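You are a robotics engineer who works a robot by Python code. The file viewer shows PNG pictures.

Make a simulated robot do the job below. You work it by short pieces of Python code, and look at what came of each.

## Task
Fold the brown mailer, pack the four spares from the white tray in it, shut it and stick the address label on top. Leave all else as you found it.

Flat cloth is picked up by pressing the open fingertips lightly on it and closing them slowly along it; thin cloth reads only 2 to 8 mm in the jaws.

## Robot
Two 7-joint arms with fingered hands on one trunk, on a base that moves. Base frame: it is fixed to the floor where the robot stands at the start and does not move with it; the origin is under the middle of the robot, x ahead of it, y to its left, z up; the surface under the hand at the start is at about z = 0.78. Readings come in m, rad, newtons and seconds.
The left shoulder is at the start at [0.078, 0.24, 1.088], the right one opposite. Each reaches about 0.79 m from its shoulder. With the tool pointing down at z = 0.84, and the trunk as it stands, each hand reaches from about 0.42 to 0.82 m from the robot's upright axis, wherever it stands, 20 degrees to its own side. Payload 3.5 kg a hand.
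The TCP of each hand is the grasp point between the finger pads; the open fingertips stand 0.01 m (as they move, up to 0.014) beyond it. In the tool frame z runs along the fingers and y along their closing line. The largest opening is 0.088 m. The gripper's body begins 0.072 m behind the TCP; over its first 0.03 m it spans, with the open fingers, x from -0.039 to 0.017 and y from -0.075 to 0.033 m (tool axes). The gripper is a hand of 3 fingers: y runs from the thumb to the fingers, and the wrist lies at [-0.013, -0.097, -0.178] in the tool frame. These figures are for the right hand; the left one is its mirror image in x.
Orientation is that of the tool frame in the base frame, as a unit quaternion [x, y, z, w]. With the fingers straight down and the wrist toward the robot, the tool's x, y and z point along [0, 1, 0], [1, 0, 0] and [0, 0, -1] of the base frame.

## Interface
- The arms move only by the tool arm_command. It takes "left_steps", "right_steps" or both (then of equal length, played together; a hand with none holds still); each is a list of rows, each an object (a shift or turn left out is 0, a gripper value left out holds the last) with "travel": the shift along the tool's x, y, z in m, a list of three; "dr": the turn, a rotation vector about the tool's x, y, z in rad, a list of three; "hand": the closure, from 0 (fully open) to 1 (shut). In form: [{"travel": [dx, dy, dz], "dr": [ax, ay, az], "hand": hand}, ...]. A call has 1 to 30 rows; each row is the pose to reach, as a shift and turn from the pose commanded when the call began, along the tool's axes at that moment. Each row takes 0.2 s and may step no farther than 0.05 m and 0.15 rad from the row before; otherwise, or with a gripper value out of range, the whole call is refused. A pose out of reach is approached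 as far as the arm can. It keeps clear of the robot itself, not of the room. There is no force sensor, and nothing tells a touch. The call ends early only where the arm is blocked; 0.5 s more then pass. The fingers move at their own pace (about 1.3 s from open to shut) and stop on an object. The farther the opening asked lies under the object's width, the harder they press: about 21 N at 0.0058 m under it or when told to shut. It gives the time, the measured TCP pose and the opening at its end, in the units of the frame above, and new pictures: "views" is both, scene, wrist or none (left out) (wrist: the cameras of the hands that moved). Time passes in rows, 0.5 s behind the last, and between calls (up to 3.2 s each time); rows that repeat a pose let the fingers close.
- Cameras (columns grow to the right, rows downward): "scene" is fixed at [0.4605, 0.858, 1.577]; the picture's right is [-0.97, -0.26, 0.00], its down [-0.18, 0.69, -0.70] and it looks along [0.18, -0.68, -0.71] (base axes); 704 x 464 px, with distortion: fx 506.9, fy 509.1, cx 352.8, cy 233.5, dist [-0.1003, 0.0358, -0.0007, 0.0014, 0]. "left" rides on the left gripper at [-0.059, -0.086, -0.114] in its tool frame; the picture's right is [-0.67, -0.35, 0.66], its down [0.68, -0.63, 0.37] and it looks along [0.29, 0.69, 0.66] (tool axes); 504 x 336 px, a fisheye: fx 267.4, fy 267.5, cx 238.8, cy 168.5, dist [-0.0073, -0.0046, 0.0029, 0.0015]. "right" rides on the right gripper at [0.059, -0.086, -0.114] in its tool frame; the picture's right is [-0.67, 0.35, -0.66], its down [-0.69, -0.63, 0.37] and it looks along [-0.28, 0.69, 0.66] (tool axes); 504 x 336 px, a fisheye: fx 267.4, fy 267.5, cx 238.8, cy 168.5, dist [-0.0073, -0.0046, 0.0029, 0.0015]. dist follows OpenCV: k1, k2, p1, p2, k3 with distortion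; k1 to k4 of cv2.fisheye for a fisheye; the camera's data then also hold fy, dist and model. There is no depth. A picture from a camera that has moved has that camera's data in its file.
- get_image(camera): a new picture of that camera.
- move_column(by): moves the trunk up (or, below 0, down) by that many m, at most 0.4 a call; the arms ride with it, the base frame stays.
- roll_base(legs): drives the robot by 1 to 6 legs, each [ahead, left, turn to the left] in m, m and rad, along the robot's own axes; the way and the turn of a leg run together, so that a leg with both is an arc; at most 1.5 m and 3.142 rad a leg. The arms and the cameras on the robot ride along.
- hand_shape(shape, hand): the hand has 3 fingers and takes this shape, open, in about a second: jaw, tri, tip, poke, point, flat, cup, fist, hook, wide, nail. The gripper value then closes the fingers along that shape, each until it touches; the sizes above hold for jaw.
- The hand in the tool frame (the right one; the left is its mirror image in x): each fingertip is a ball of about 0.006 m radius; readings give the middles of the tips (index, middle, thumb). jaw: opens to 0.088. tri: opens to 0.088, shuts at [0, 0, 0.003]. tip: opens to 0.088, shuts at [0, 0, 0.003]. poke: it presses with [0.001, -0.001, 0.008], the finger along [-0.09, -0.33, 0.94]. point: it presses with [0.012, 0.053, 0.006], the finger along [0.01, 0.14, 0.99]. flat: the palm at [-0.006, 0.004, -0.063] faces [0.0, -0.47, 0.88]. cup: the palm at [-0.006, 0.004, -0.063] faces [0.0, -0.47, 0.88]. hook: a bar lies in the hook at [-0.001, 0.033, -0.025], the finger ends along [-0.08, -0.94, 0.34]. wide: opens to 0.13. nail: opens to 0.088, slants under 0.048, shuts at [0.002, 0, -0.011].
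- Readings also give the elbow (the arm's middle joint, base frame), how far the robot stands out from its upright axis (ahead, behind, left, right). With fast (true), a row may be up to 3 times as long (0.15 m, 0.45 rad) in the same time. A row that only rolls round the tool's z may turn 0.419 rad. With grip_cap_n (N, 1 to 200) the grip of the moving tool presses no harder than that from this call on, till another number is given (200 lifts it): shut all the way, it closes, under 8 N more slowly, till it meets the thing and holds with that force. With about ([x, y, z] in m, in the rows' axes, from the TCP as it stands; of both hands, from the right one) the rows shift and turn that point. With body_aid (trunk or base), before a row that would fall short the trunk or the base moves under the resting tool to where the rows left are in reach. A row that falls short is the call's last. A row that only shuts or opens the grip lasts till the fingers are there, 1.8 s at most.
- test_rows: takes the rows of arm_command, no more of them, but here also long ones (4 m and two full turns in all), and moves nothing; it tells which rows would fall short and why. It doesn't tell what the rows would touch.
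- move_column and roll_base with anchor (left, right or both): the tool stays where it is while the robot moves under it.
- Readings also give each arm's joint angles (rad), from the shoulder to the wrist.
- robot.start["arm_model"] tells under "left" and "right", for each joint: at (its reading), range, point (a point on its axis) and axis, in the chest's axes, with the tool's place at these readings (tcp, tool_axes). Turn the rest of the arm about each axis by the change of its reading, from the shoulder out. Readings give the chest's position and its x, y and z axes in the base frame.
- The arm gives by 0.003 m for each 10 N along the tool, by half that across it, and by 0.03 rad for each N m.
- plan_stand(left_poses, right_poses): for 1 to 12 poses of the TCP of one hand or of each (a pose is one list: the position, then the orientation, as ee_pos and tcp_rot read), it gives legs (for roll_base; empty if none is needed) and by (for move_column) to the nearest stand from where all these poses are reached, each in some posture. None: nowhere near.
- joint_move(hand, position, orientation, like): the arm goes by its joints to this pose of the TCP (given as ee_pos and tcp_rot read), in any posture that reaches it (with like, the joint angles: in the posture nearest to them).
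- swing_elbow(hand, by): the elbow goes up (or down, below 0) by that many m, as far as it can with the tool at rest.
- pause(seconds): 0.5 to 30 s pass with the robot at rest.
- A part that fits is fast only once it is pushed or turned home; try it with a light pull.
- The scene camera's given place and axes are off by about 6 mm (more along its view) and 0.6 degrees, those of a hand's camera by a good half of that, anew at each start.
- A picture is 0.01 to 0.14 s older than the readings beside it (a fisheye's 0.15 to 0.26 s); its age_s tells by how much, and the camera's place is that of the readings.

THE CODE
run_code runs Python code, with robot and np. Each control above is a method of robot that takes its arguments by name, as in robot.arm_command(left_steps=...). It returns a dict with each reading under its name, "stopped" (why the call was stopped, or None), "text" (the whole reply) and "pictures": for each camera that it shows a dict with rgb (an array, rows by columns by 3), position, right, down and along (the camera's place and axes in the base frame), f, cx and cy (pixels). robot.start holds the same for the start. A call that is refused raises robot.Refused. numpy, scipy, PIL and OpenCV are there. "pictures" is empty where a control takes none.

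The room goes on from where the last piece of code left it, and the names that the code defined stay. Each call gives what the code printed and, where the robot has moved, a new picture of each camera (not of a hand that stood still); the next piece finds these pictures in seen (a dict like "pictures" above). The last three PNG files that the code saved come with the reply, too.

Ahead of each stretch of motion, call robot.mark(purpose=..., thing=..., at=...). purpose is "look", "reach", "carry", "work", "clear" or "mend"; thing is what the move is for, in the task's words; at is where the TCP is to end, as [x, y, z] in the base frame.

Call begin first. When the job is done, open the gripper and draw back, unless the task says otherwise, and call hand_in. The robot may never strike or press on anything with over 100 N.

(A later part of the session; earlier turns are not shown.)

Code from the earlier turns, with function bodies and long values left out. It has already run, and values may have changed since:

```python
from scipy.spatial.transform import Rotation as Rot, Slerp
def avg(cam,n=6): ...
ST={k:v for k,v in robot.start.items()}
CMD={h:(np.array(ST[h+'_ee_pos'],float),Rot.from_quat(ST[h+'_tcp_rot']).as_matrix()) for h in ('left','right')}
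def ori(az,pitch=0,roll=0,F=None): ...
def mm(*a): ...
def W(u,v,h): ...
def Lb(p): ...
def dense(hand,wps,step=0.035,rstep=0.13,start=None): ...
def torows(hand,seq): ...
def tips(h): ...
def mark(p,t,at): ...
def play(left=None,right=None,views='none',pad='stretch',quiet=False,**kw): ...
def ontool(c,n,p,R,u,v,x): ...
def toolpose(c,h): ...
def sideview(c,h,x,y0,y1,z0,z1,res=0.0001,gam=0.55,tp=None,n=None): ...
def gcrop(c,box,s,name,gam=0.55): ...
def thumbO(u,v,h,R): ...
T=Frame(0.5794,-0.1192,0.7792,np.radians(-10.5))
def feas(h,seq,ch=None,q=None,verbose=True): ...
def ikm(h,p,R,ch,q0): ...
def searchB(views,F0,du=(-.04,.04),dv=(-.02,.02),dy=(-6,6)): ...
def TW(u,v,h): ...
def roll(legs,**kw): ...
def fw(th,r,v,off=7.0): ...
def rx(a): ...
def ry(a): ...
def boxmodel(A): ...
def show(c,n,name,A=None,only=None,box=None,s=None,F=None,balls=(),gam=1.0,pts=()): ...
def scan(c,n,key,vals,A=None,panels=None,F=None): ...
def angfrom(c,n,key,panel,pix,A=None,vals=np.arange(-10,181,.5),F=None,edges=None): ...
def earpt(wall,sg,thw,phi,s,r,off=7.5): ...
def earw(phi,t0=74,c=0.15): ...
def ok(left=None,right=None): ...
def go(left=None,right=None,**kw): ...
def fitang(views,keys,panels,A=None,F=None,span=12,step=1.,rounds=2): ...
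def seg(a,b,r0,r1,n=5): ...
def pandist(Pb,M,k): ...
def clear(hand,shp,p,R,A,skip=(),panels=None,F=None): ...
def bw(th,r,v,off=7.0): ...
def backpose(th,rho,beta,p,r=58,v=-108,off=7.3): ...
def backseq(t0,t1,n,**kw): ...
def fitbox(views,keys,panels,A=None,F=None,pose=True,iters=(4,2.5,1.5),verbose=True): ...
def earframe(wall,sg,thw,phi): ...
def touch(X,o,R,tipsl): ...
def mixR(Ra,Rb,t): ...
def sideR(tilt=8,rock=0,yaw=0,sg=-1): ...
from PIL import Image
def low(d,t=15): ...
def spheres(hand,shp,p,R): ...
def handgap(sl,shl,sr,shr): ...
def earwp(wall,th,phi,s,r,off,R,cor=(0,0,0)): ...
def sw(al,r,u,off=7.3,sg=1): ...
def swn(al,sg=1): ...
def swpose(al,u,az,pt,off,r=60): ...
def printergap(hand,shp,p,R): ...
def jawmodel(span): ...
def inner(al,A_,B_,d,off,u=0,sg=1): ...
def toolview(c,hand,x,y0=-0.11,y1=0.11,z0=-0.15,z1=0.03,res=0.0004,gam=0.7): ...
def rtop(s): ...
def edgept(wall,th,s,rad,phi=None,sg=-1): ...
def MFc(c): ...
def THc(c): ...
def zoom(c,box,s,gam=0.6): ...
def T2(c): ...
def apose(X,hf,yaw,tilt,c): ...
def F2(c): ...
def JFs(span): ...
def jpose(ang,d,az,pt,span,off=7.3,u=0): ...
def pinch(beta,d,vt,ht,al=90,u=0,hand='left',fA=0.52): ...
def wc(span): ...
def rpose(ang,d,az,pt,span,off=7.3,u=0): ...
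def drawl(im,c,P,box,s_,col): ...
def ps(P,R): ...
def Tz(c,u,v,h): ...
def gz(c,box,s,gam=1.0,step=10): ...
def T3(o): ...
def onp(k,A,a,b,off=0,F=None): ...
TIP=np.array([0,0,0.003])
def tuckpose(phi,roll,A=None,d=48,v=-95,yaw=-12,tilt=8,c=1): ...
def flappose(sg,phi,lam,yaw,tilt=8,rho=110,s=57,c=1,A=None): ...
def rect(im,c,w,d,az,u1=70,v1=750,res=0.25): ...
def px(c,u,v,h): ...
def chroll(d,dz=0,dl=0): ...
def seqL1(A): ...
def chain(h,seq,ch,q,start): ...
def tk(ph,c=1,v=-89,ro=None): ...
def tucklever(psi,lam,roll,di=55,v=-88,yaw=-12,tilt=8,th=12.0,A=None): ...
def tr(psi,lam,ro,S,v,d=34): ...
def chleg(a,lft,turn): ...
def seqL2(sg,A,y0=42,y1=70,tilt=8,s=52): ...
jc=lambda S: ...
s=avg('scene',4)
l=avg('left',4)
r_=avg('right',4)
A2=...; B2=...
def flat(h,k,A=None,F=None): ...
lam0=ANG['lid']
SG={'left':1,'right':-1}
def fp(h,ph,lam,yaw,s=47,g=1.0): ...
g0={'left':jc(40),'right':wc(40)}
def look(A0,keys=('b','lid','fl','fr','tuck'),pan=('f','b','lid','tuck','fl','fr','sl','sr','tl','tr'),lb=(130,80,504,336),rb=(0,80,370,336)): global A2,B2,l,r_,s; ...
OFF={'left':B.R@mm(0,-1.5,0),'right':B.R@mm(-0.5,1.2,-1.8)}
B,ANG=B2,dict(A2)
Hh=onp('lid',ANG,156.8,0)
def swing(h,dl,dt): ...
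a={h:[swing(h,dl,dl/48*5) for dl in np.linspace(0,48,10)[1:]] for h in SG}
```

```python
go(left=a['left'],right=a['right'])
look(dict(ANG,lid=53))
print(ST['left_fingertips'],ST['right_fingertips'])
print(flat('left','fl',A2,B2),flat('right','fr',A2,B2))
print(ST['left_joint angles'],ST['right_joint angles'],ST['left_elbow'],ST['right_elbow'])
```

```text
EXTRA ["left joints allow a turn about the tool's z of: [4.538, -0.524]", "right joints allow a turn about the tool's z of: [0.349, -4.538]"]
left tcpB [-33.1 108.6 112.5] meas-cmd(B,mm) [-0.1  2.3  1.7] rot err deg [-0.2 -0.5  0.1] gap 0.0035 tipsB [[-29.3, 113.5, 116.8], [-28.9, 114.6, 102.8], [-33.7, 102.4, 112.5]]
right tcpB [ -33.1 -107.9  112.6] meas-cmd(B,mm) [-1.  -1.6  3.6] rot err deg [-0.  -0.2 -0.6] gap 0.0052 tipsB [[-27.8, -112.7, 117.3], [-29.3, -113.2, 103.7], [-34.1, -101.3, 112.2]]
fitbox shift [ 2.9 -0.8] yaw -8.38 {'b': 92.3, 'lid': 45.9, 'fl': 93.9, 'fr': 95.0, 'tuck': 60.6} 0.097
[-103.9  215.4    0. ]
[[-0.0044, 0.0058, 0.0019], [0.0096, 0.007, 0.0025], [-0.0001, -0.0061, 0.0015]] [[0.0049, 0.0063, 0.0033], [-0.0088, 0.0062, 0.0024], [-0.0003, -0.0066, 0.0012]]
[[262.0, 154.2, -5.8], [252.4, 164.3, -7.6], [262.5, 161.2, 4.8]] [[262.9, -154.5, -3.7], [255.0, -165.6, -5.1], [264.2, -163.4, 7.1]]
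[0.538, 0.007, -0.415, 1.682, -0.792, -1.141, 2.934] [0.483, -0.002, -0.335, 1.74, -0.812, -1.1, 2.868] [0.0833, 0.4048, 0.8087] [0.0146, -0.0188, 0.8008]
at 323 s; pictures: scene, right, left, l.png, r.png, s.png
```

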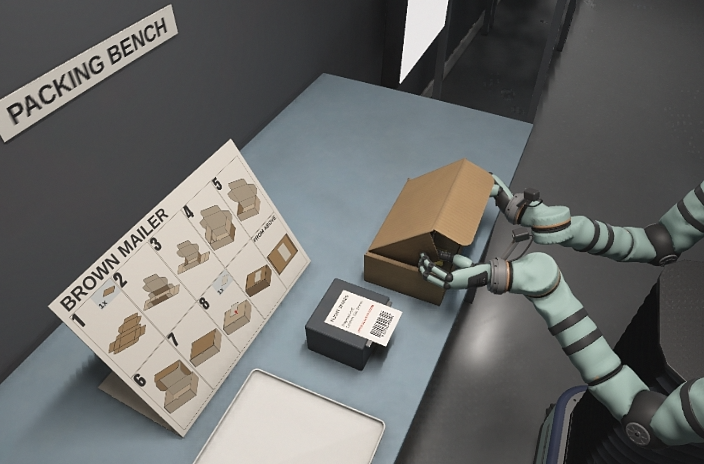

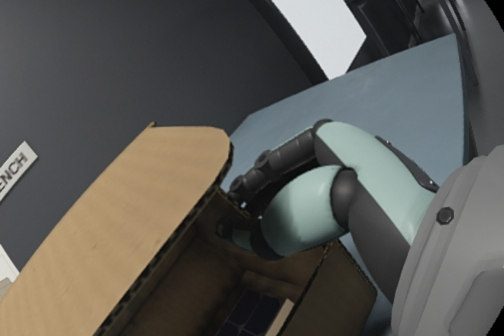

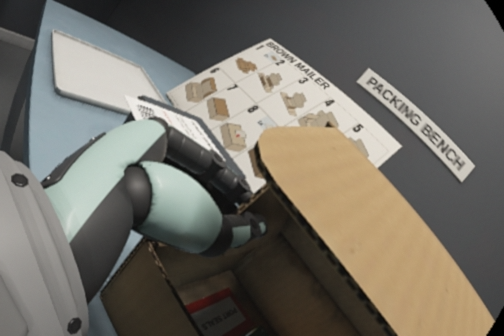

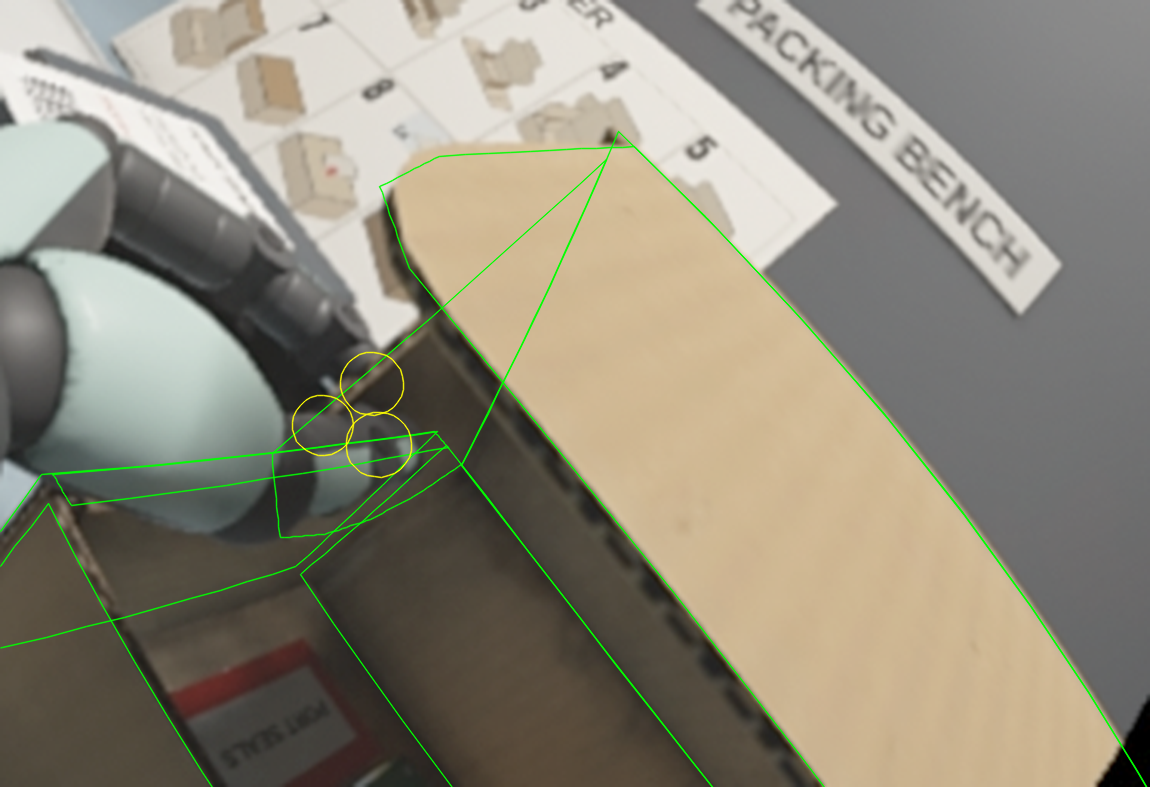

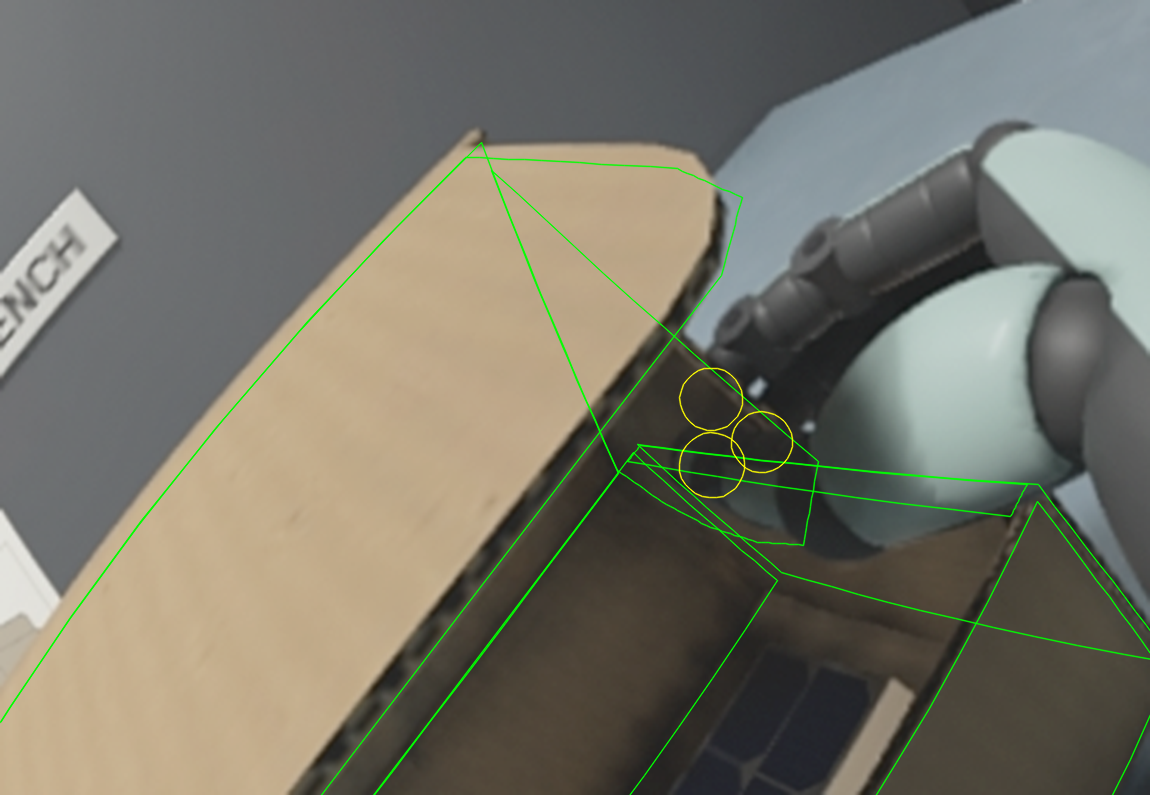

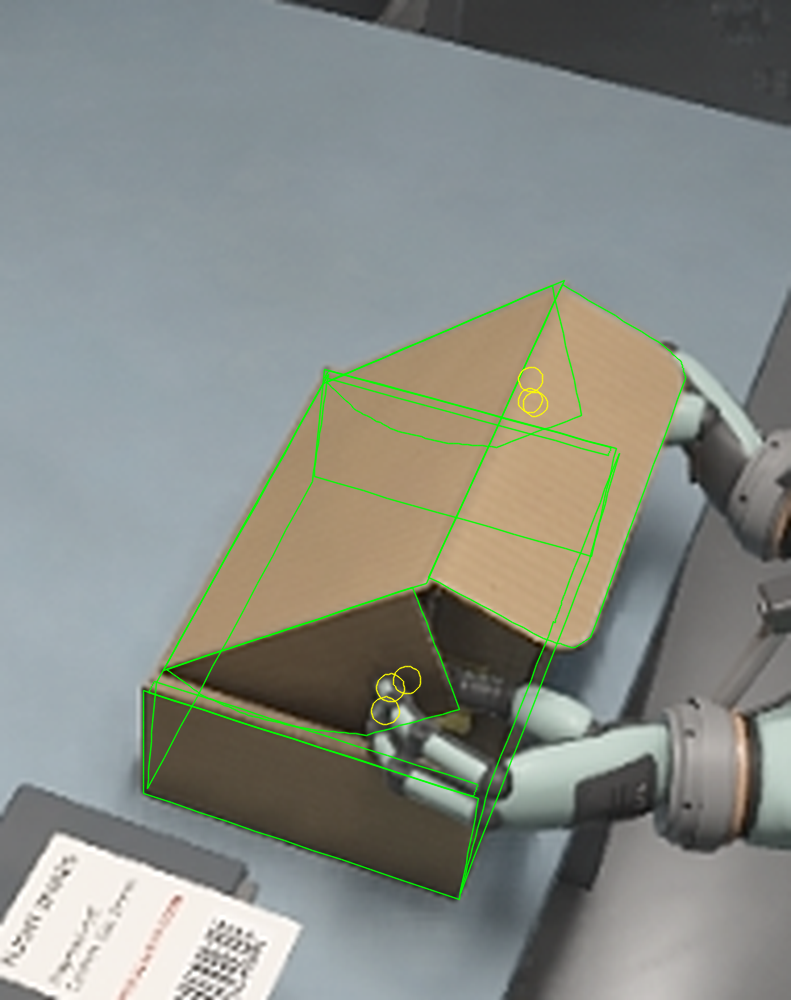

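```python
B=B2; ANG=dict(A2,b=90.0,lid=48.5,fl=88,fr=88)
B,ANG=fitbox([('scene',s),('right',r_),('left',l)],['lid','tuck'],['f','b','lid','tuck','sl','sr','tl','tr'],A=ANG); print((T.l(B.o)*1000).round(1))
def corner(lam,phi,dt=45,S=76,v=0,A=None,zt=2.0,rr=6.8):
    A=dict(A or ANG); A['lid']=lam; A['tuck']=phi
    th=onp('tuck',A,311+dt,v,-rr)
    ds=np.linspace(5,120,461); F=np.array([onp('lid',A,311-d,v,-rr) for d in ds[[0,-1]]]); F=F[0]+(F[1]-F[0])*np.linspace(0,1,461)[:,None]
    i=np.abs(np.linalg.norm(F-th,axis=1)*1000-S).argmin(); f=F[i]; d=B.R.T@(f-th); pit=np.degrees(np.arctan2(d[2],d[0])); R=ori(0,pit)
    return ((th+f)/2-R@mm(0,0,zt),R,wc(S)),pit,ds[i],A
for lam,phi in((47,60),(49,75),(52,92),(55,110),(61,110),(67,108)):
    (p,R,g),pit,dl,A=corner(lam,phi); print(lam,phi,Lb(p),'pitch %.0f dl %.0f'%(pit,dl),'tip',Lb(onp('tuck',A,383,0)),low(clear('right',jawmodel(.076),p,R,A,panels=['lid','tuck','f']),15))
Image.fromarray(zoom(s,(295,270,415,375),8,0.7)).save('a.png')
print(Lb(TW(-131,470,73)))
```

```text
fitbox shift [-0.7  0.2] yaw -8.44 {'lid': 48.7, 'tuck': 59.5} 0.098
[-104.7  215.6    0. ]
47 60 [-40.8  -0.  173.1] pitch -9 dl 35 tip [-102.5    0.   162.8] {'index': (-1, 'lid'), 'middle': (-1, 'lid'), 'thumb': (-1, 'tuck')}
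49 75 [-40.4   0.  161.5] pitch -1 dl 40 tip [-97.   -0.  139.6] {'index': (0, 'lid'), 'middle': (-1, 'lid'), 'thumb': (-1, 'tuck')}
52 92 [-36.7   0.  146.6] pitch 5 dl 50 tip [-84.7   0.  115.4] {'index': (-1, 'lid'), 'middle': (-1, 'lid'), 'thumb': (-1, 'tuck')}
55 110 [-28.   -0.  132.4] pitch 8 dl 65 tip [-65.8   0.   97.6] {'index': (-1, 'lid'), 'middle': (-1, 'lid'), 'thumb': (-1, 'tuck')}
61 110 [-33.   -0.  120.9] pitch 14 dl 65 tip [-67.    0.   82.3] {'index': (-1, 'lid'), 'middle': (-1, 'lid'), 'thumb': (-1, 'tuck')}
67 108 [-38.4  -0.  109.5] pitch 20 dl 63 tip [-69.1  -0.   67.2] {'index': (-1, 'lid'), 'middle': (-1, 'lid'), 'thumb': (-1, 'tuck')}
[-17.2 255.2  73. ]
at 323 s; pictures: a.png
```

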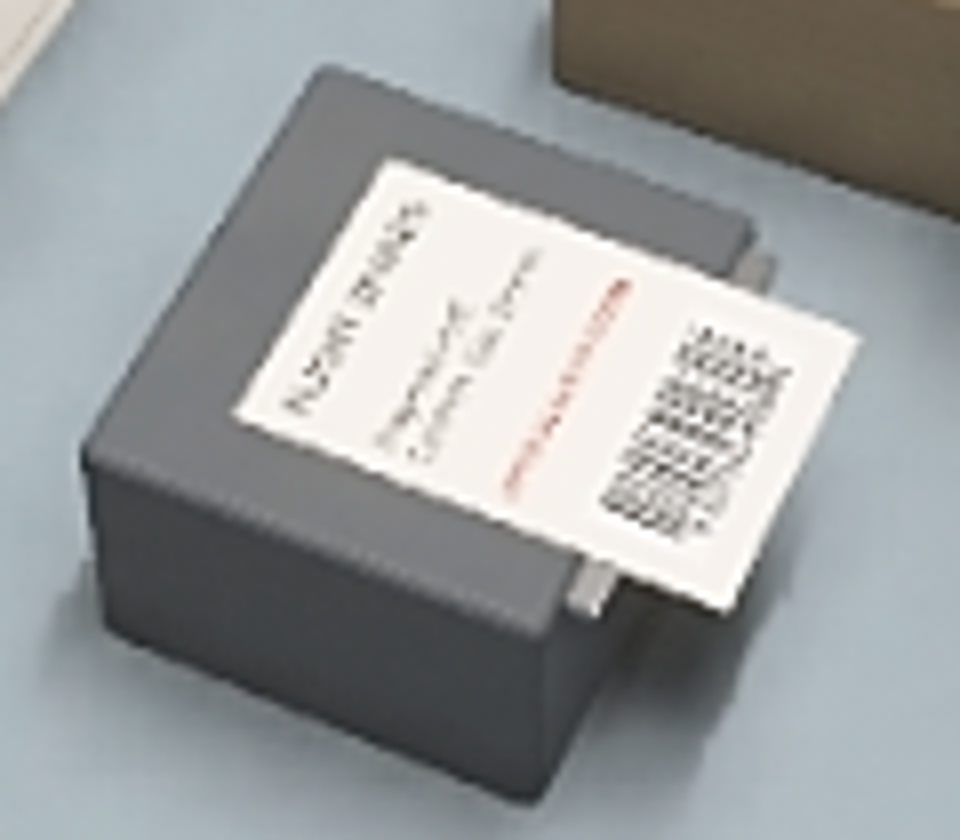

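```python
(pc0,Rc0,gc0),_,_,_=corner(46,59)
pl,Rl=CMD['left']; pr,Rr=CMD['right']
gl=jc(34); gr=wc(34)
Rlab=ori(0,72,0,T); plab=TW(-192,470,76)
wl=[(pl+B.R@mm(0,2,0),Rl,gl),(pl+B.R@mm(0,3,0),Rl,gl),(pl+B.R@mm(-50,8,0),Rl,gl,0.018),(W(-122,150,118),mixR(Rl,Rlab,0.15),gl,0.03),(W(-118,235,100),mixR(Rl,Rlab,0.75),jc(40),0.03),(plab,Rlab,jc(40),0.02)]
wr=[(pr+B.R@mm(0,-2,0),Rr,gr),(pr+B.R@mm(0,-3,0),Rr,gr),(pr+B.R@mm(-50,-8,0),Rr,gr,0.018),(W(-128,-140,130),mixR(Rr,Rc0,0.1),gr,0.03),(W(-128,-125,205),mixR(Rr,Rc0,0.4),wc(55),0.03),(W(-60,-30,232),mixR(Rr,Rc0,0.85),gc0,0.03),(pc0+mm(0,0,24),Rc0,gc0,0.02)]
sl=dense('left',wl,rstep=0.14); srr=dense('right',wr,rstep=0.14); print(len(sl),len(srr))
feas('left',sl); feas('right',srr)
for h,sq,sp in(('left',sl,lambda g:100-87*g),('right',srr,lambda g:143-130*g)):
    for p,R,g in sq:
        d=low(clear(h,jawmodel(sp(g)/1000),p,R,ANG),13); pgp=printergap(h,jawmodel(0.04),p,R)
        if d or pgp<25: print(h,Lb(p),d,pgp)
n=max(len(sl),len(srr)); sl=sl+[sl[-1]]*(n-len(sl)); srr=srr+[srr[-1]]*(n-len(srr))
print(handgap(sl,jawmodel(.04),srr,jawmodel(.05)))
print(robot.test_rows(left_steps=torows('left',sl),right_steps=torows('right',srr))['text'])
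```

```text
17 22
  err 0.0 mm margin (np.float64(0.18), np.int64(2)) q [ 0.25  0.5  -0.3   1.79 -1.56 -0.53  2.23] elbow [0.03 0.57 0.82]
  err 0.0 mm margin (np.float64(0.14), np.int64(4)) q [ 1.64  0.47 -0.88  1.24  1.63 -2.02  1.65] elbow [ 0.22 -0.08  1.09]
left [-34.2 109.2 110.8] {'index': (4, 'fl'), 'middle': (4, 'fl'), 'thumb': (11, 'fl')} 66
left [-34.2 110.2 110.8] {'index': (5, 'fl'), 'middle': (5, 'fl'), 'thumb': (10, 'fl')} 65
left [-50.9 111.9 110.8] {'index': (6, 'fl'), 'middle': (6, 'fl'), 'thumb': (11, 'fl')} 70
left [-67.5 113.6 110.8] {'index': (8, 'fl'), 'middle': (8, 'fl')} 78
right [ -35.3 -107.4  109. ] {'index': (2, 'fr'), 'middle': (2, 'fr')} 281
right [ -35.3 -108.4  109. ] {'index': (3, 'fr'), 'middle': (3, 'fr'), 'thumb': (12, 'fr')} 282
right [ -51.9 -110.1  109. ] {'index': (5, 'fr'), 'middle': (4, 'fr')} 286
right [ -68.6 -111.7  109. ] {'index': (7, 'fr'), 'middle': (7, 'fr')} 291
[45, 47, 50, 54, 57, 101, 139, 154, 174, 198, 226, 253, 264, 277, 285, 295, 303, 293, 285, 274, 263, 252]
every row is in reach
left fingertips at the last pose, as now bent (base frame): [[0.48, 0.373, 0.861], [0.484, 0.387, 0.862], [0.477, 0.378, 0.85]]
right fingertips at the last pose, as now bent (base frame): [[0.483, 0.122, 0.976], [0.481, 0.108, 0.977], [0.471, 0.118, 0.98]]
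at 323 s; pictures: scene
```

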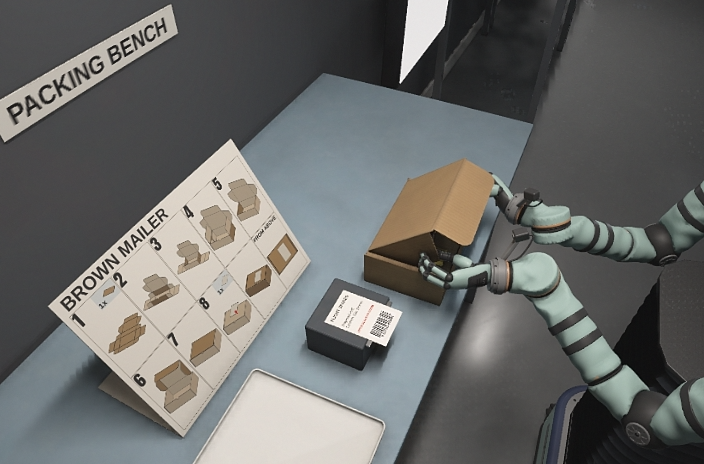

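```python
wl=[(pl+B.R@mm(0,3,0),Rl,gl),(pl+B.R@mm(0,5,0),Rl,gl),(pl+B.R@mm(-4,6,0),Rl,gl),(pl+B.R@mm(-50,10,0),Rl,gl,0.018),(W(-122,150,118),mixR(Rl,Rlab,0.15),gl,0.03)]
wr=[(pr+B.R@mm(0,-4,0),Rr,gr),(pr+B.R@mm(0,-7,0),Rr,gr),(pr+B.R@mm(-4,-8,0),Rr,gr),(pr+B.R@mm(-50,-12,0),Rr,gr,0.018),(W(-128,-140,130),mixR(Rr,Rc0,0.1),gr,0.03)]
mark('clear','mailer lid: side flaps',wr[-1][0])
go(left=dense('left',wl),right=dense('right',wr))
look(dict(ANG,lid=45),keys=('lid','tuck','fl','fr'),lb=(130,60,504,336),rb=(0,60,380,336))
```

```text
EXTRA ["left joints allow a turn about the tool's z of: [4.363, -0.524]", "right joints allow a turn about the tool's z of: [0.349, -4.712]"]
left tcpB [-122.   149.9  119.3] meas-cmd(B,mm) [-0.  -0.1  1.3] rot err deg [-0.1  0.2 -0.1] gap 0.0194 tipsB [[-113.8, 162.8, 127.1], [-114.3, 166.1, 112.5], [-124.7, 134.0, 114.6]]
right tcpB [-127.6 -139.1  130. ] meas-cmd(B,mm) [0.4 0.9 0. ] rot err deg [-0.2  0.2 -0. ] gap 0.0198 tipsB [[-116.0, -152.1, 135.6], [-119.1, -153.4, 121.8], [-132.0, -122.3, 128.0]]
fitbox shift [ 0.2 -0.2] yaw -8.54 {'lid': 31.0, 'tuck': 68.5, 'fl': 92.0, 'fr': 92.9} 0.143
[-104.5  215.4    0. ]
at 325 s; pictures: scene, right, left, l.png, r.png, s.png
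```

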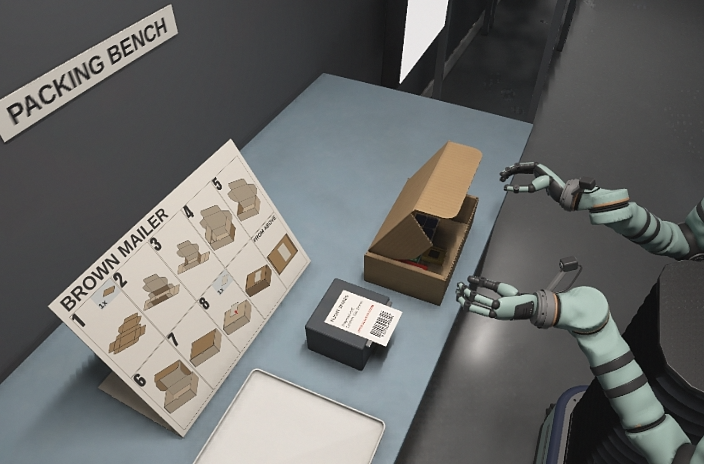

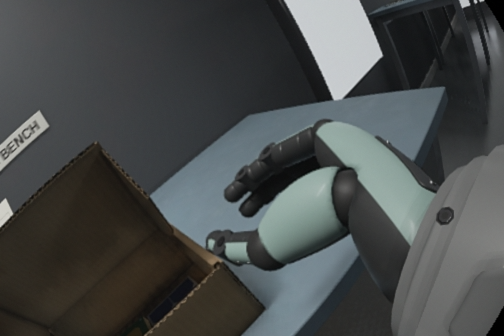

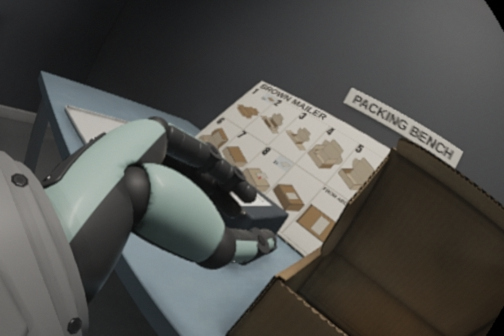

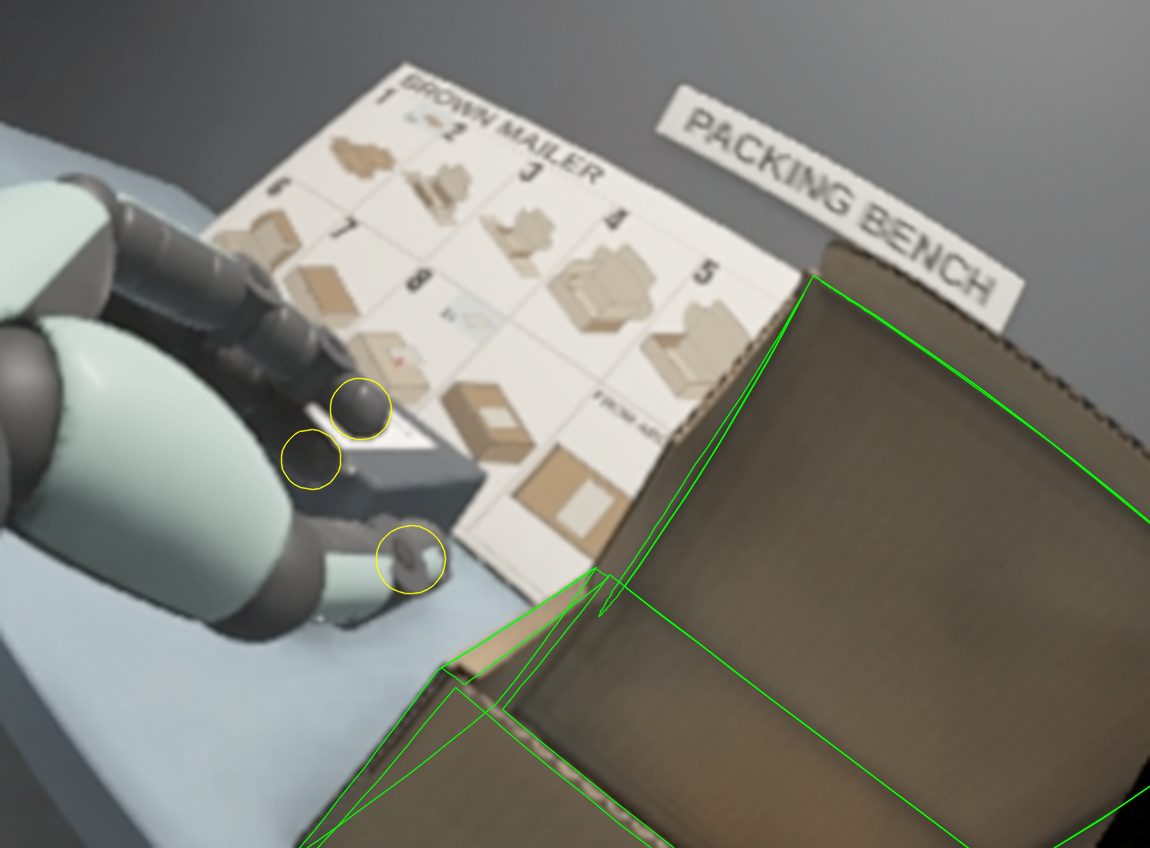

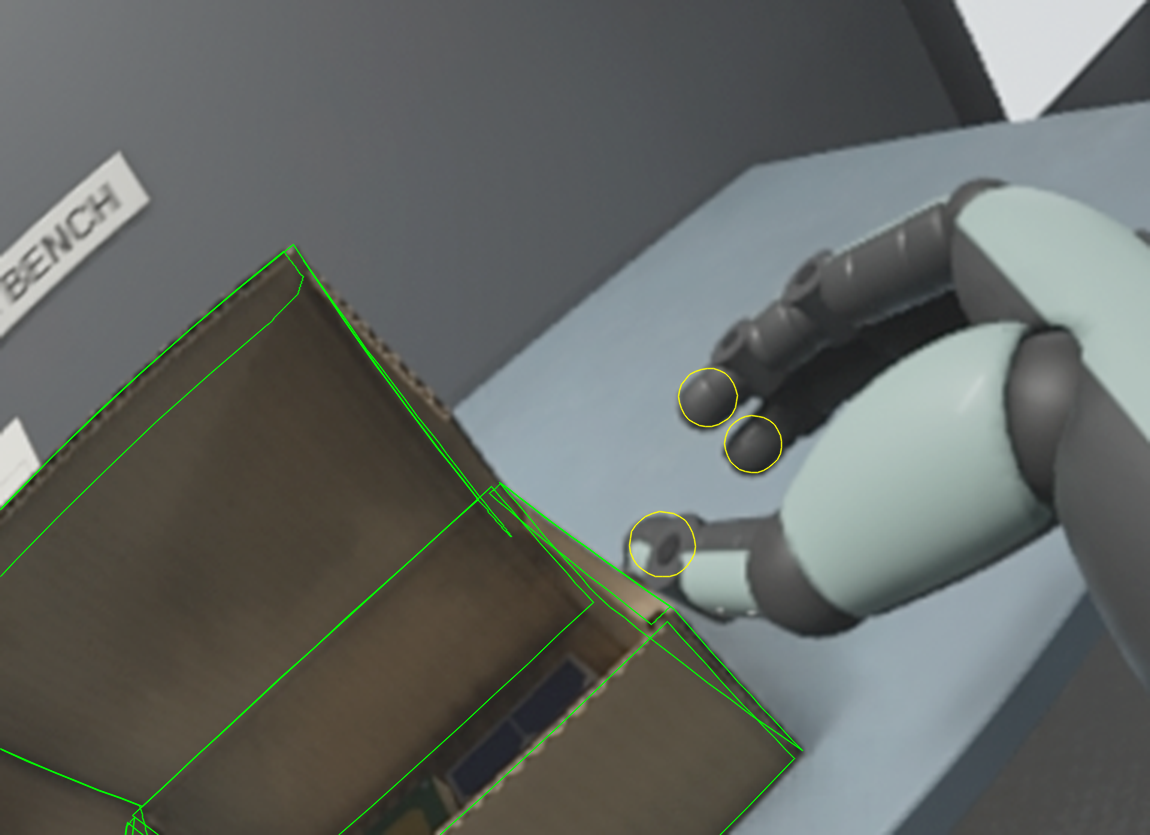

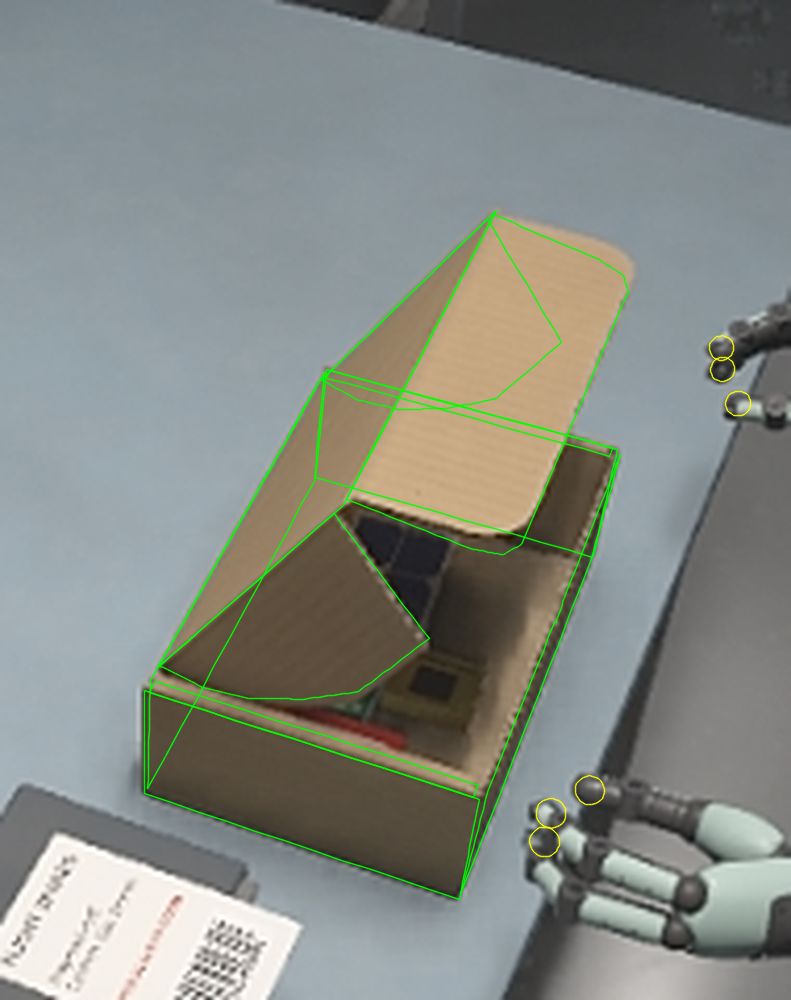

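```python
B,ANG=fitbox([('scene',s),('right',r_),('left',l)],['lid','tuck','fl','fr'],['f','b','lid','tuck','fl','fr','sl','sr','tl','tr'],A=dict(A2,tuck=59,fl=83,fr=83),F=B2,iters=(1.5,1.0))
print((T.l(B.o)*1000).round(1))
show(s,'scene','s.png',box=(350,130,500,310),gam=0.7,only=['f','b','lid','tuck','fl','fr','sl','sr','tl','tr'])
Image.fromarray(np.hstack([zoom(l,(270,190,360,290),6,0.55),zoom(r_,(140,190,240,290),6,0.55)])).save('a.png')
def corner2(lam,phi,dt,S=76,pmin=0):
    (p,R,g),pit,dl,A=corner(lam,phi,dt=dt,S=S)
    if pit<pmin:
        th=p+R@mm(0,-S/2,2); R=ori(0,pmin); p=th-R@mm(0,-S/2,2); pit=pmin; dl=np.nan
    return (p,R,g),pit,dl,A
PATH=[(31,59),(35,65),(40,70),(45,76),(49,84),(52,93),(54,102),(55,110),(59,110),(63,110),(67,108)]
SQ=[]
for lam,phi in PATH:
    pit=corner2(lam,phi,47)[1]; dt=53-6.5*np.radians(lam+phi-90-pit)
    (p,R,g),pit,dl,A=corner2(lam,phi,dt); SQ.append((p,R,g))
    print(lam,phi,Lb(p),'dt %.0f pitch %.0f dl %.0f'%(dt,pit,dl),'tip',Lb(onp('tuck',A,383,0)),low(clear('right',jawmodel(.076),p,R,A,panels=['lid','tuck','f']),15))
p0,R0,g0=SQ[0]; pr,Rr=CMD['right']; pl,Rl=CMD['left']
wr=[(W(-128,-135,215),mixR(Rr,R0,0.35),wc(55),0.035),(W(-55,-45,268),mixR(Rr,R0,0.82),g0,0.035),(p0+mm(0,0,16),R0,g0,0.025)]
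srr=dense('right',wr,rstep=0.14); print(len(srr)); q=feas('right',srr); feas('right',dense('right',SQ,start=srr[-1][:2]),q=q)
for p,R,g in srr:
    d=low(clear('right',jawmodel((143-130*g)/1000),p,R,ANG),20)
    if d: print(Lb(p),d)
print(ok(right=srr+SQ))
```

```text
fitbox shift [0.1 0.4] yaw -8.8 {'lid': 30.8, 'tuck': 60.3, 'fl': 84.8, 'fr': 86.4} 0.151
[-104.4  215.8    0. ]
31 59 [-15.3   0.  219.7] dt 53 pitch 0 dl nan tip [-72.3  -0.  210.9] {'thumb': (-1, 'tuck')}
35 65 [-23.6  -0.  204.7] dt 52 pitch 0 dl nan tip [-80.3  -0.  192.5] {'index': (11, 'lid'), 'middle': (10, 'lid'), 'thumb': (-1, 'tuck')}
40 70 [-32.   -0.  187.9] dt 51 pitch 0 dl nan tip [-87.7   0.  172.2] {'index': (6, 'lid'), 'middle': (5, 'lid'), 'thumb': (-1, 'tuck')}
45 76 [-37.8  -0.  170.1] dt 49 pitch 0 dl nan tip [-91.7  -0.  150.7] {'index': (0, 'lid'), 'middle': (-1, 'lid'), 'thumb': (-1, 'tuck')}
49 84 [-39.7  -0.  156.9] dt 48 pitch 5 dl 41 tip [-89.9   0.  130.8] {'index': (0, 'lid'), 'middle': (-1, 'lid'), 'thumb': (-1, 'tuck')}
52 93 [-37.9  -0.  145.8] dt 48 pitch 8 dl 48 tip [-83.7   0.  114.7] {'index': (-1, 'lid'), 'middle': (-1, 'lid'), 'thumb': (-1, 'tuck')}
54 102 [-33.6  -0.  137.5] dt 47 pitch 9 dl 57 tip [-74.9  -0.  103.6] {'index': (-1, 'lid'), 'middle': (-1, 'lid'), 'thumb': (-1, 'tuck')}
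55 110 [-28.2  -0.  132.2] dt 46 pitch 8 dl 65 tip [-65.8  -0.   97.6] {'index': (-1, 'lid'), 'middle': (-1, 'lid'), 'thumb': (-1, 'tuck')}
59 110 [-31.7   0.  124.6] dt 46 pitch 12 dl 65 tip [-66.8   0.   87.4] {'index': (-1, 'lid'), 'middle': (-1, 'lid'), 'thumb': (-1, 'tuck')}
63 110 [-34.6   0.  116.8] dt 46 pitch 16 dl 65 tip [-67.1  -0.   77.2] {'index': (-1, 'lid'), 'middle': (-1, 'lid'), 'thumb': (-1, 'tuck')}
67 108 [-38.7   0.  109.2] dt 46 pitch 21 dl 63 tip [-69.1   0.   67.2] {'index': (-1, 'lid'), 'middle': (-1, 'lid'), 'thumb': (-1, 'tuck')}
14
  err 0.0 mm margin (np.float64(0.12), np.int64(4)) q [ 1.5   0.26 -0.44  1.27  1.19 -2.21  1.53] elbow [ 0.22 -0.04  1.04]
  err 0.0 mm margin (np.float64(0.73), np.int64(2)) q [ 1.32  0.53 -1.06  1.67  0.78 -1.74  1.87] elbow [ 0.19 -0.12  0.99]
[-15.3   0.  235.7] {'thumb': (16, 'tuck')}
True
at 325 s; pictures: scene, s.png, a.png
```

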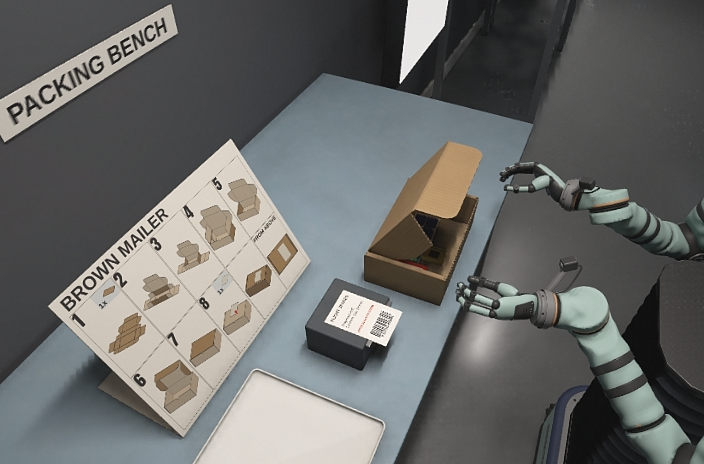

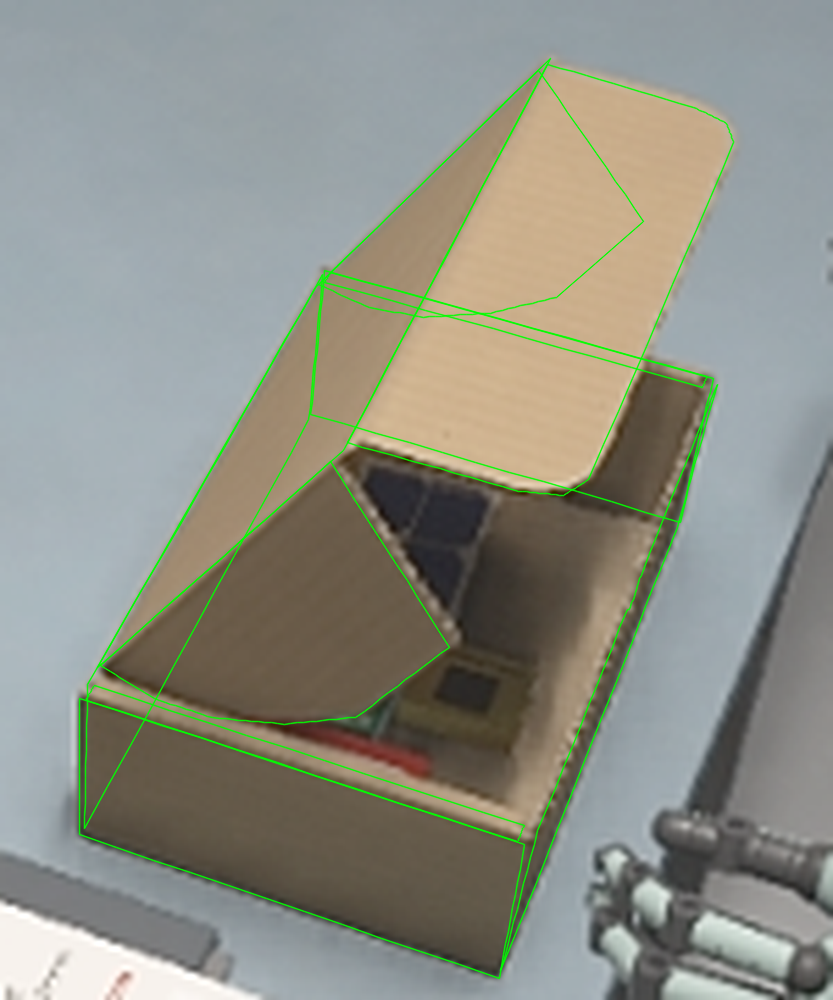

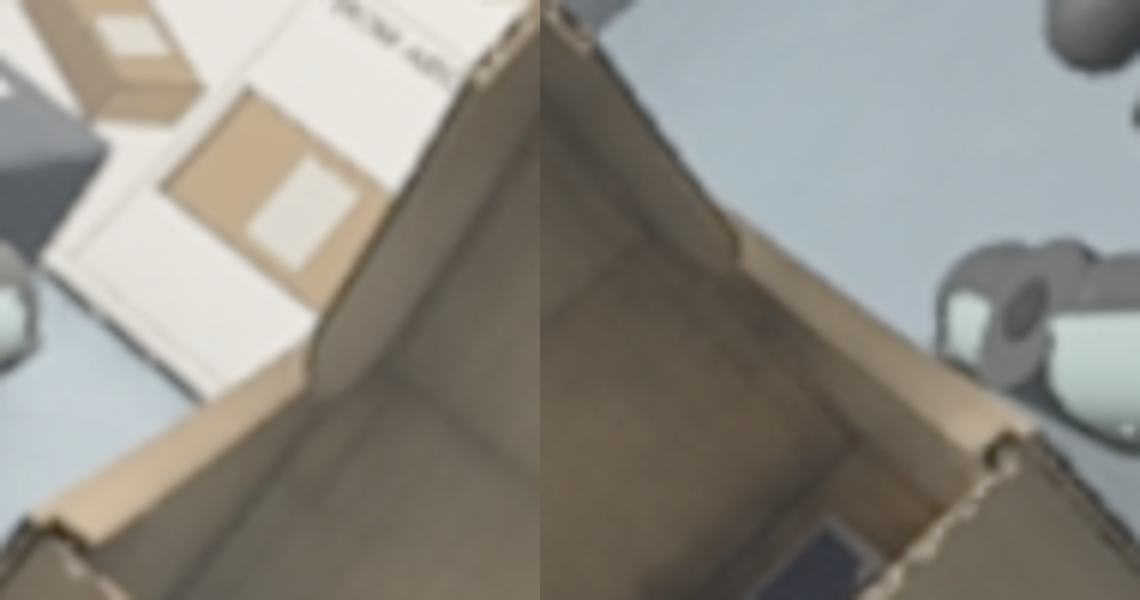

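```python
wl=[(W(-118,235,100),mixR(Rl,Rlab,0.72),jc(40),0.03),(plab,Rlab,jc(40),0.02)]
sl=dense('left',wl,rstep=0.14); print(len(sl),len(srr)); sl=sl+[sl[-1]]*(len(srr)-len(sl))
print(handgap(sl,jawmodel(.04),srr,jawmodel(.06)))
mark('reach','mailer lid: tuck',p0)
go(left=sl,right=srr,grip_cap_n=20)
s=avg('scene',4); l=avg('left',4); r_=avg('right',4); Llab=l
B2,A2=fitbox([('scene',s),('right',r_)],['lid','tuck'],['f','b','lid','tuck','fl','fr','sl','sr','tl','tr'],iters=(1.5,1.0))
show(r_,'right','r.png',A=A2,F=B2,gam=0.7,box=(100,80,504,336),only=['f','b','lid','tuck','sl','sr','tl','tr'],balls=tips('right'))
Image.fromarray(zoom(l,(130,100,430,336),3.8,0.7)).save('l.png')
print(ST['right_fingertips'],ST['right_joint angles'],ST['right_elbow'])
```

```text
10 14
[155, 176, 201, 230, 259, 273, 289, 300, 314, 316, 309, 294, 280, 267]
EXTRA ["left joints allow a turn about the tool's z of: [2.443, -1.92]", "right joints allow a turn about the tool's z of: [1.047, -1.571]"]
left tcpB [-78.6 257.6  76.7] meas-cmd(B,mm) [1.4 0.9 0.7] rot err deg [-0.2  0.  -0. ] gap 0.0245 tipsB [[-70.3, 252.5, 94.5], [-69.5, 267.0, 93.5], [-82.4, 258.4, 55.7]]
right tcpB [-16.4   0.4 235.2] meas-cmd(B,mm) [-1.1  0.4 -0.5] rot err deg [-0.2 -0.1  0. ] gap 0.065 tipsB [[20.3, 6.6, 230.7], [21.0, -9.5, 232.0], [-54.6, 0.5, 232.4]]
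fitbox shift [-1.3 -3.9] yaw -9.01 {'lid': 30.8, 'tuck': 66.2} 0.104
[[0.0062, 0.0367, 0.0045], [-0.0099, 0.0374, 0.0033], [0.0001, -0.0382, 0.0027]] [1.468, 0.211, -0.361, 1.306, 1.138, -2.285, 1.513] [0.2193, -0.0301, 1.0251]
at 329 s; pictures: scene, right, left, r.png, l.png
```

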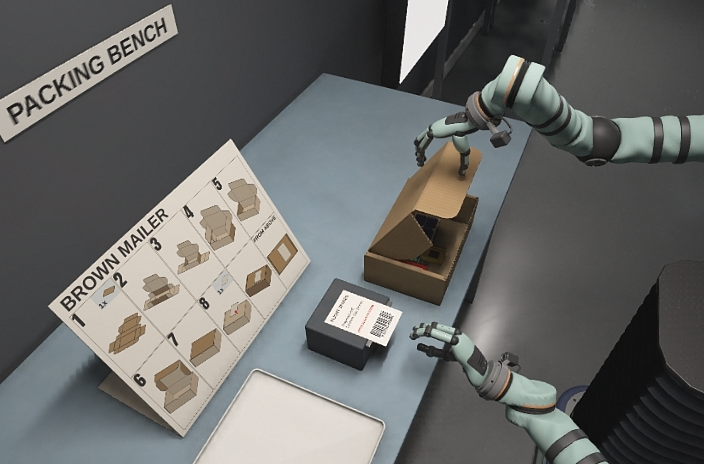

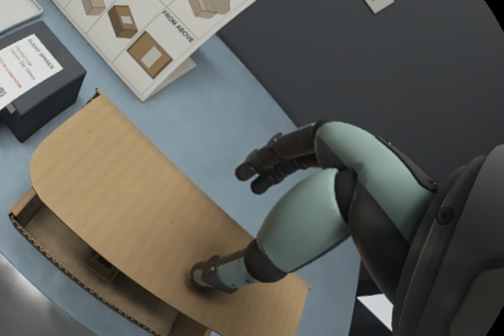

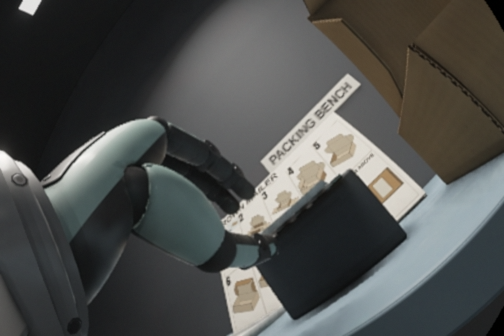

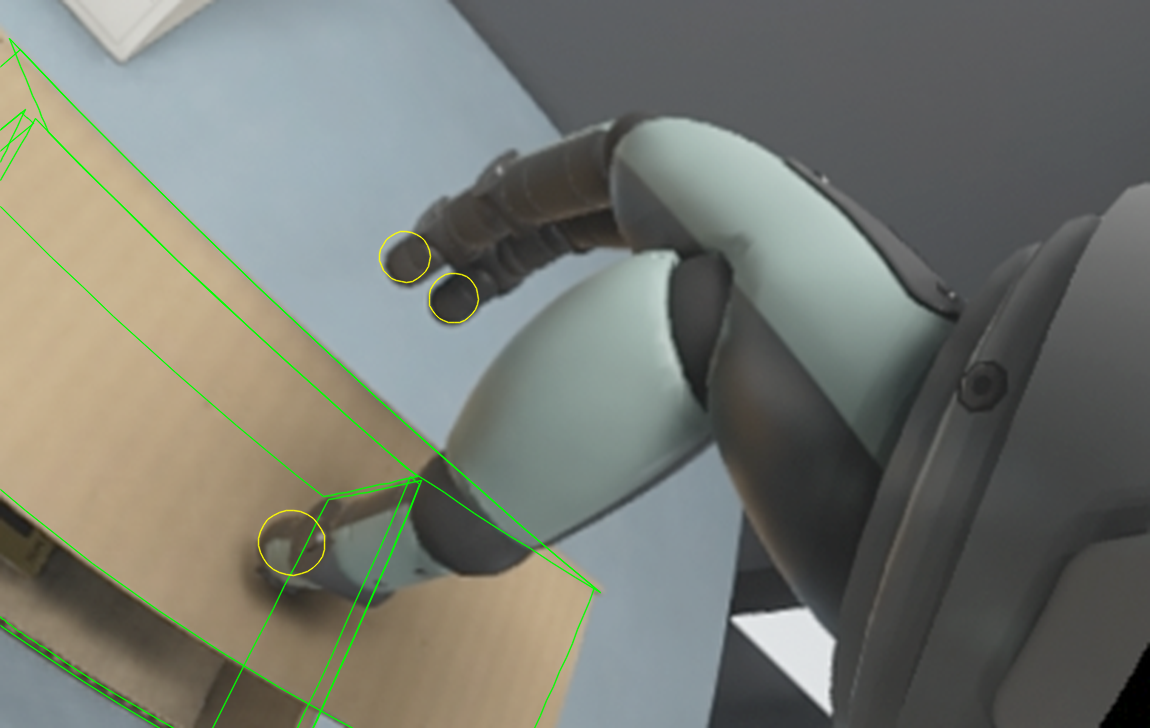

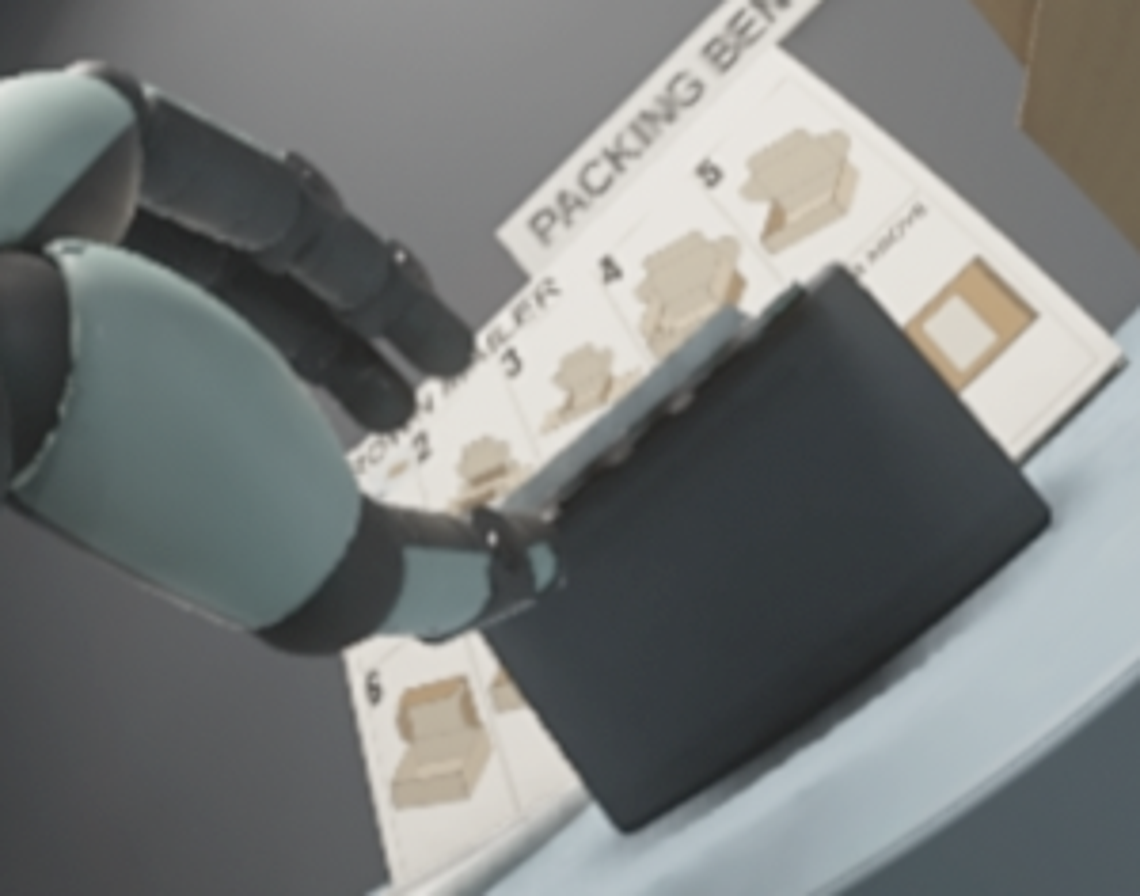

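```python
off=B.R@mm(1.0,0,0.5)
sq=[(p+off,R,g) for p,R,g in SQ]
mark('work','mailer lid: tuck',sq[-1][0])
go(right=dense('right',[(*sq[0],0.01)]+sq[1:8],step=0.012))
look(dict(ANG,lid=55,tuck=108,fl=87,fr=87),keys=('lid','tuck'),lb=(280,0,504,200),rb=(0,60,380,336))
print(ST['right_fingertips'],flat('right','tuck',A2,B2)[2],flat('right','lid',A2,B2)[:2],'tip',(B2.l(onp('tuck',A2,383,0,F=B2))*1000).round(1))
```

```text
EXTRA ["right joints allow a turn about the tool's z of: [1.396, -2.094]"]
right tcpB [-27.7   0.6 135. ] meas-cmd(B,mm) [-0.5  0.6  2.3] rot err deg [-0.1 -0.6  0.2] gap 0.0606 tipsB [[8.4, 5.2, 137.8], [9.1, -8.8, 138.1], [-66.3, 0.4, 127.4]]
fitbox shift [11.3  1.7] yaw -9.07 {'lid': 57.6, 'tuck': 94.6} 0.121
[-93.1 217.8   0. ]
[[0.0045, 0.0361, 0.0027], [-0.0095, 0.0368, 0.0025], [-0.0001, -0.0393, 0.0017]] [353.5, -1.7, -7.6] [[257.7, 3.5, -5.9], [257.3, -10.5, -6.6]] tip [-84.7   0.   97.7]
at 332 s; pictures: scene, right, l.png, r.png, s.png
```

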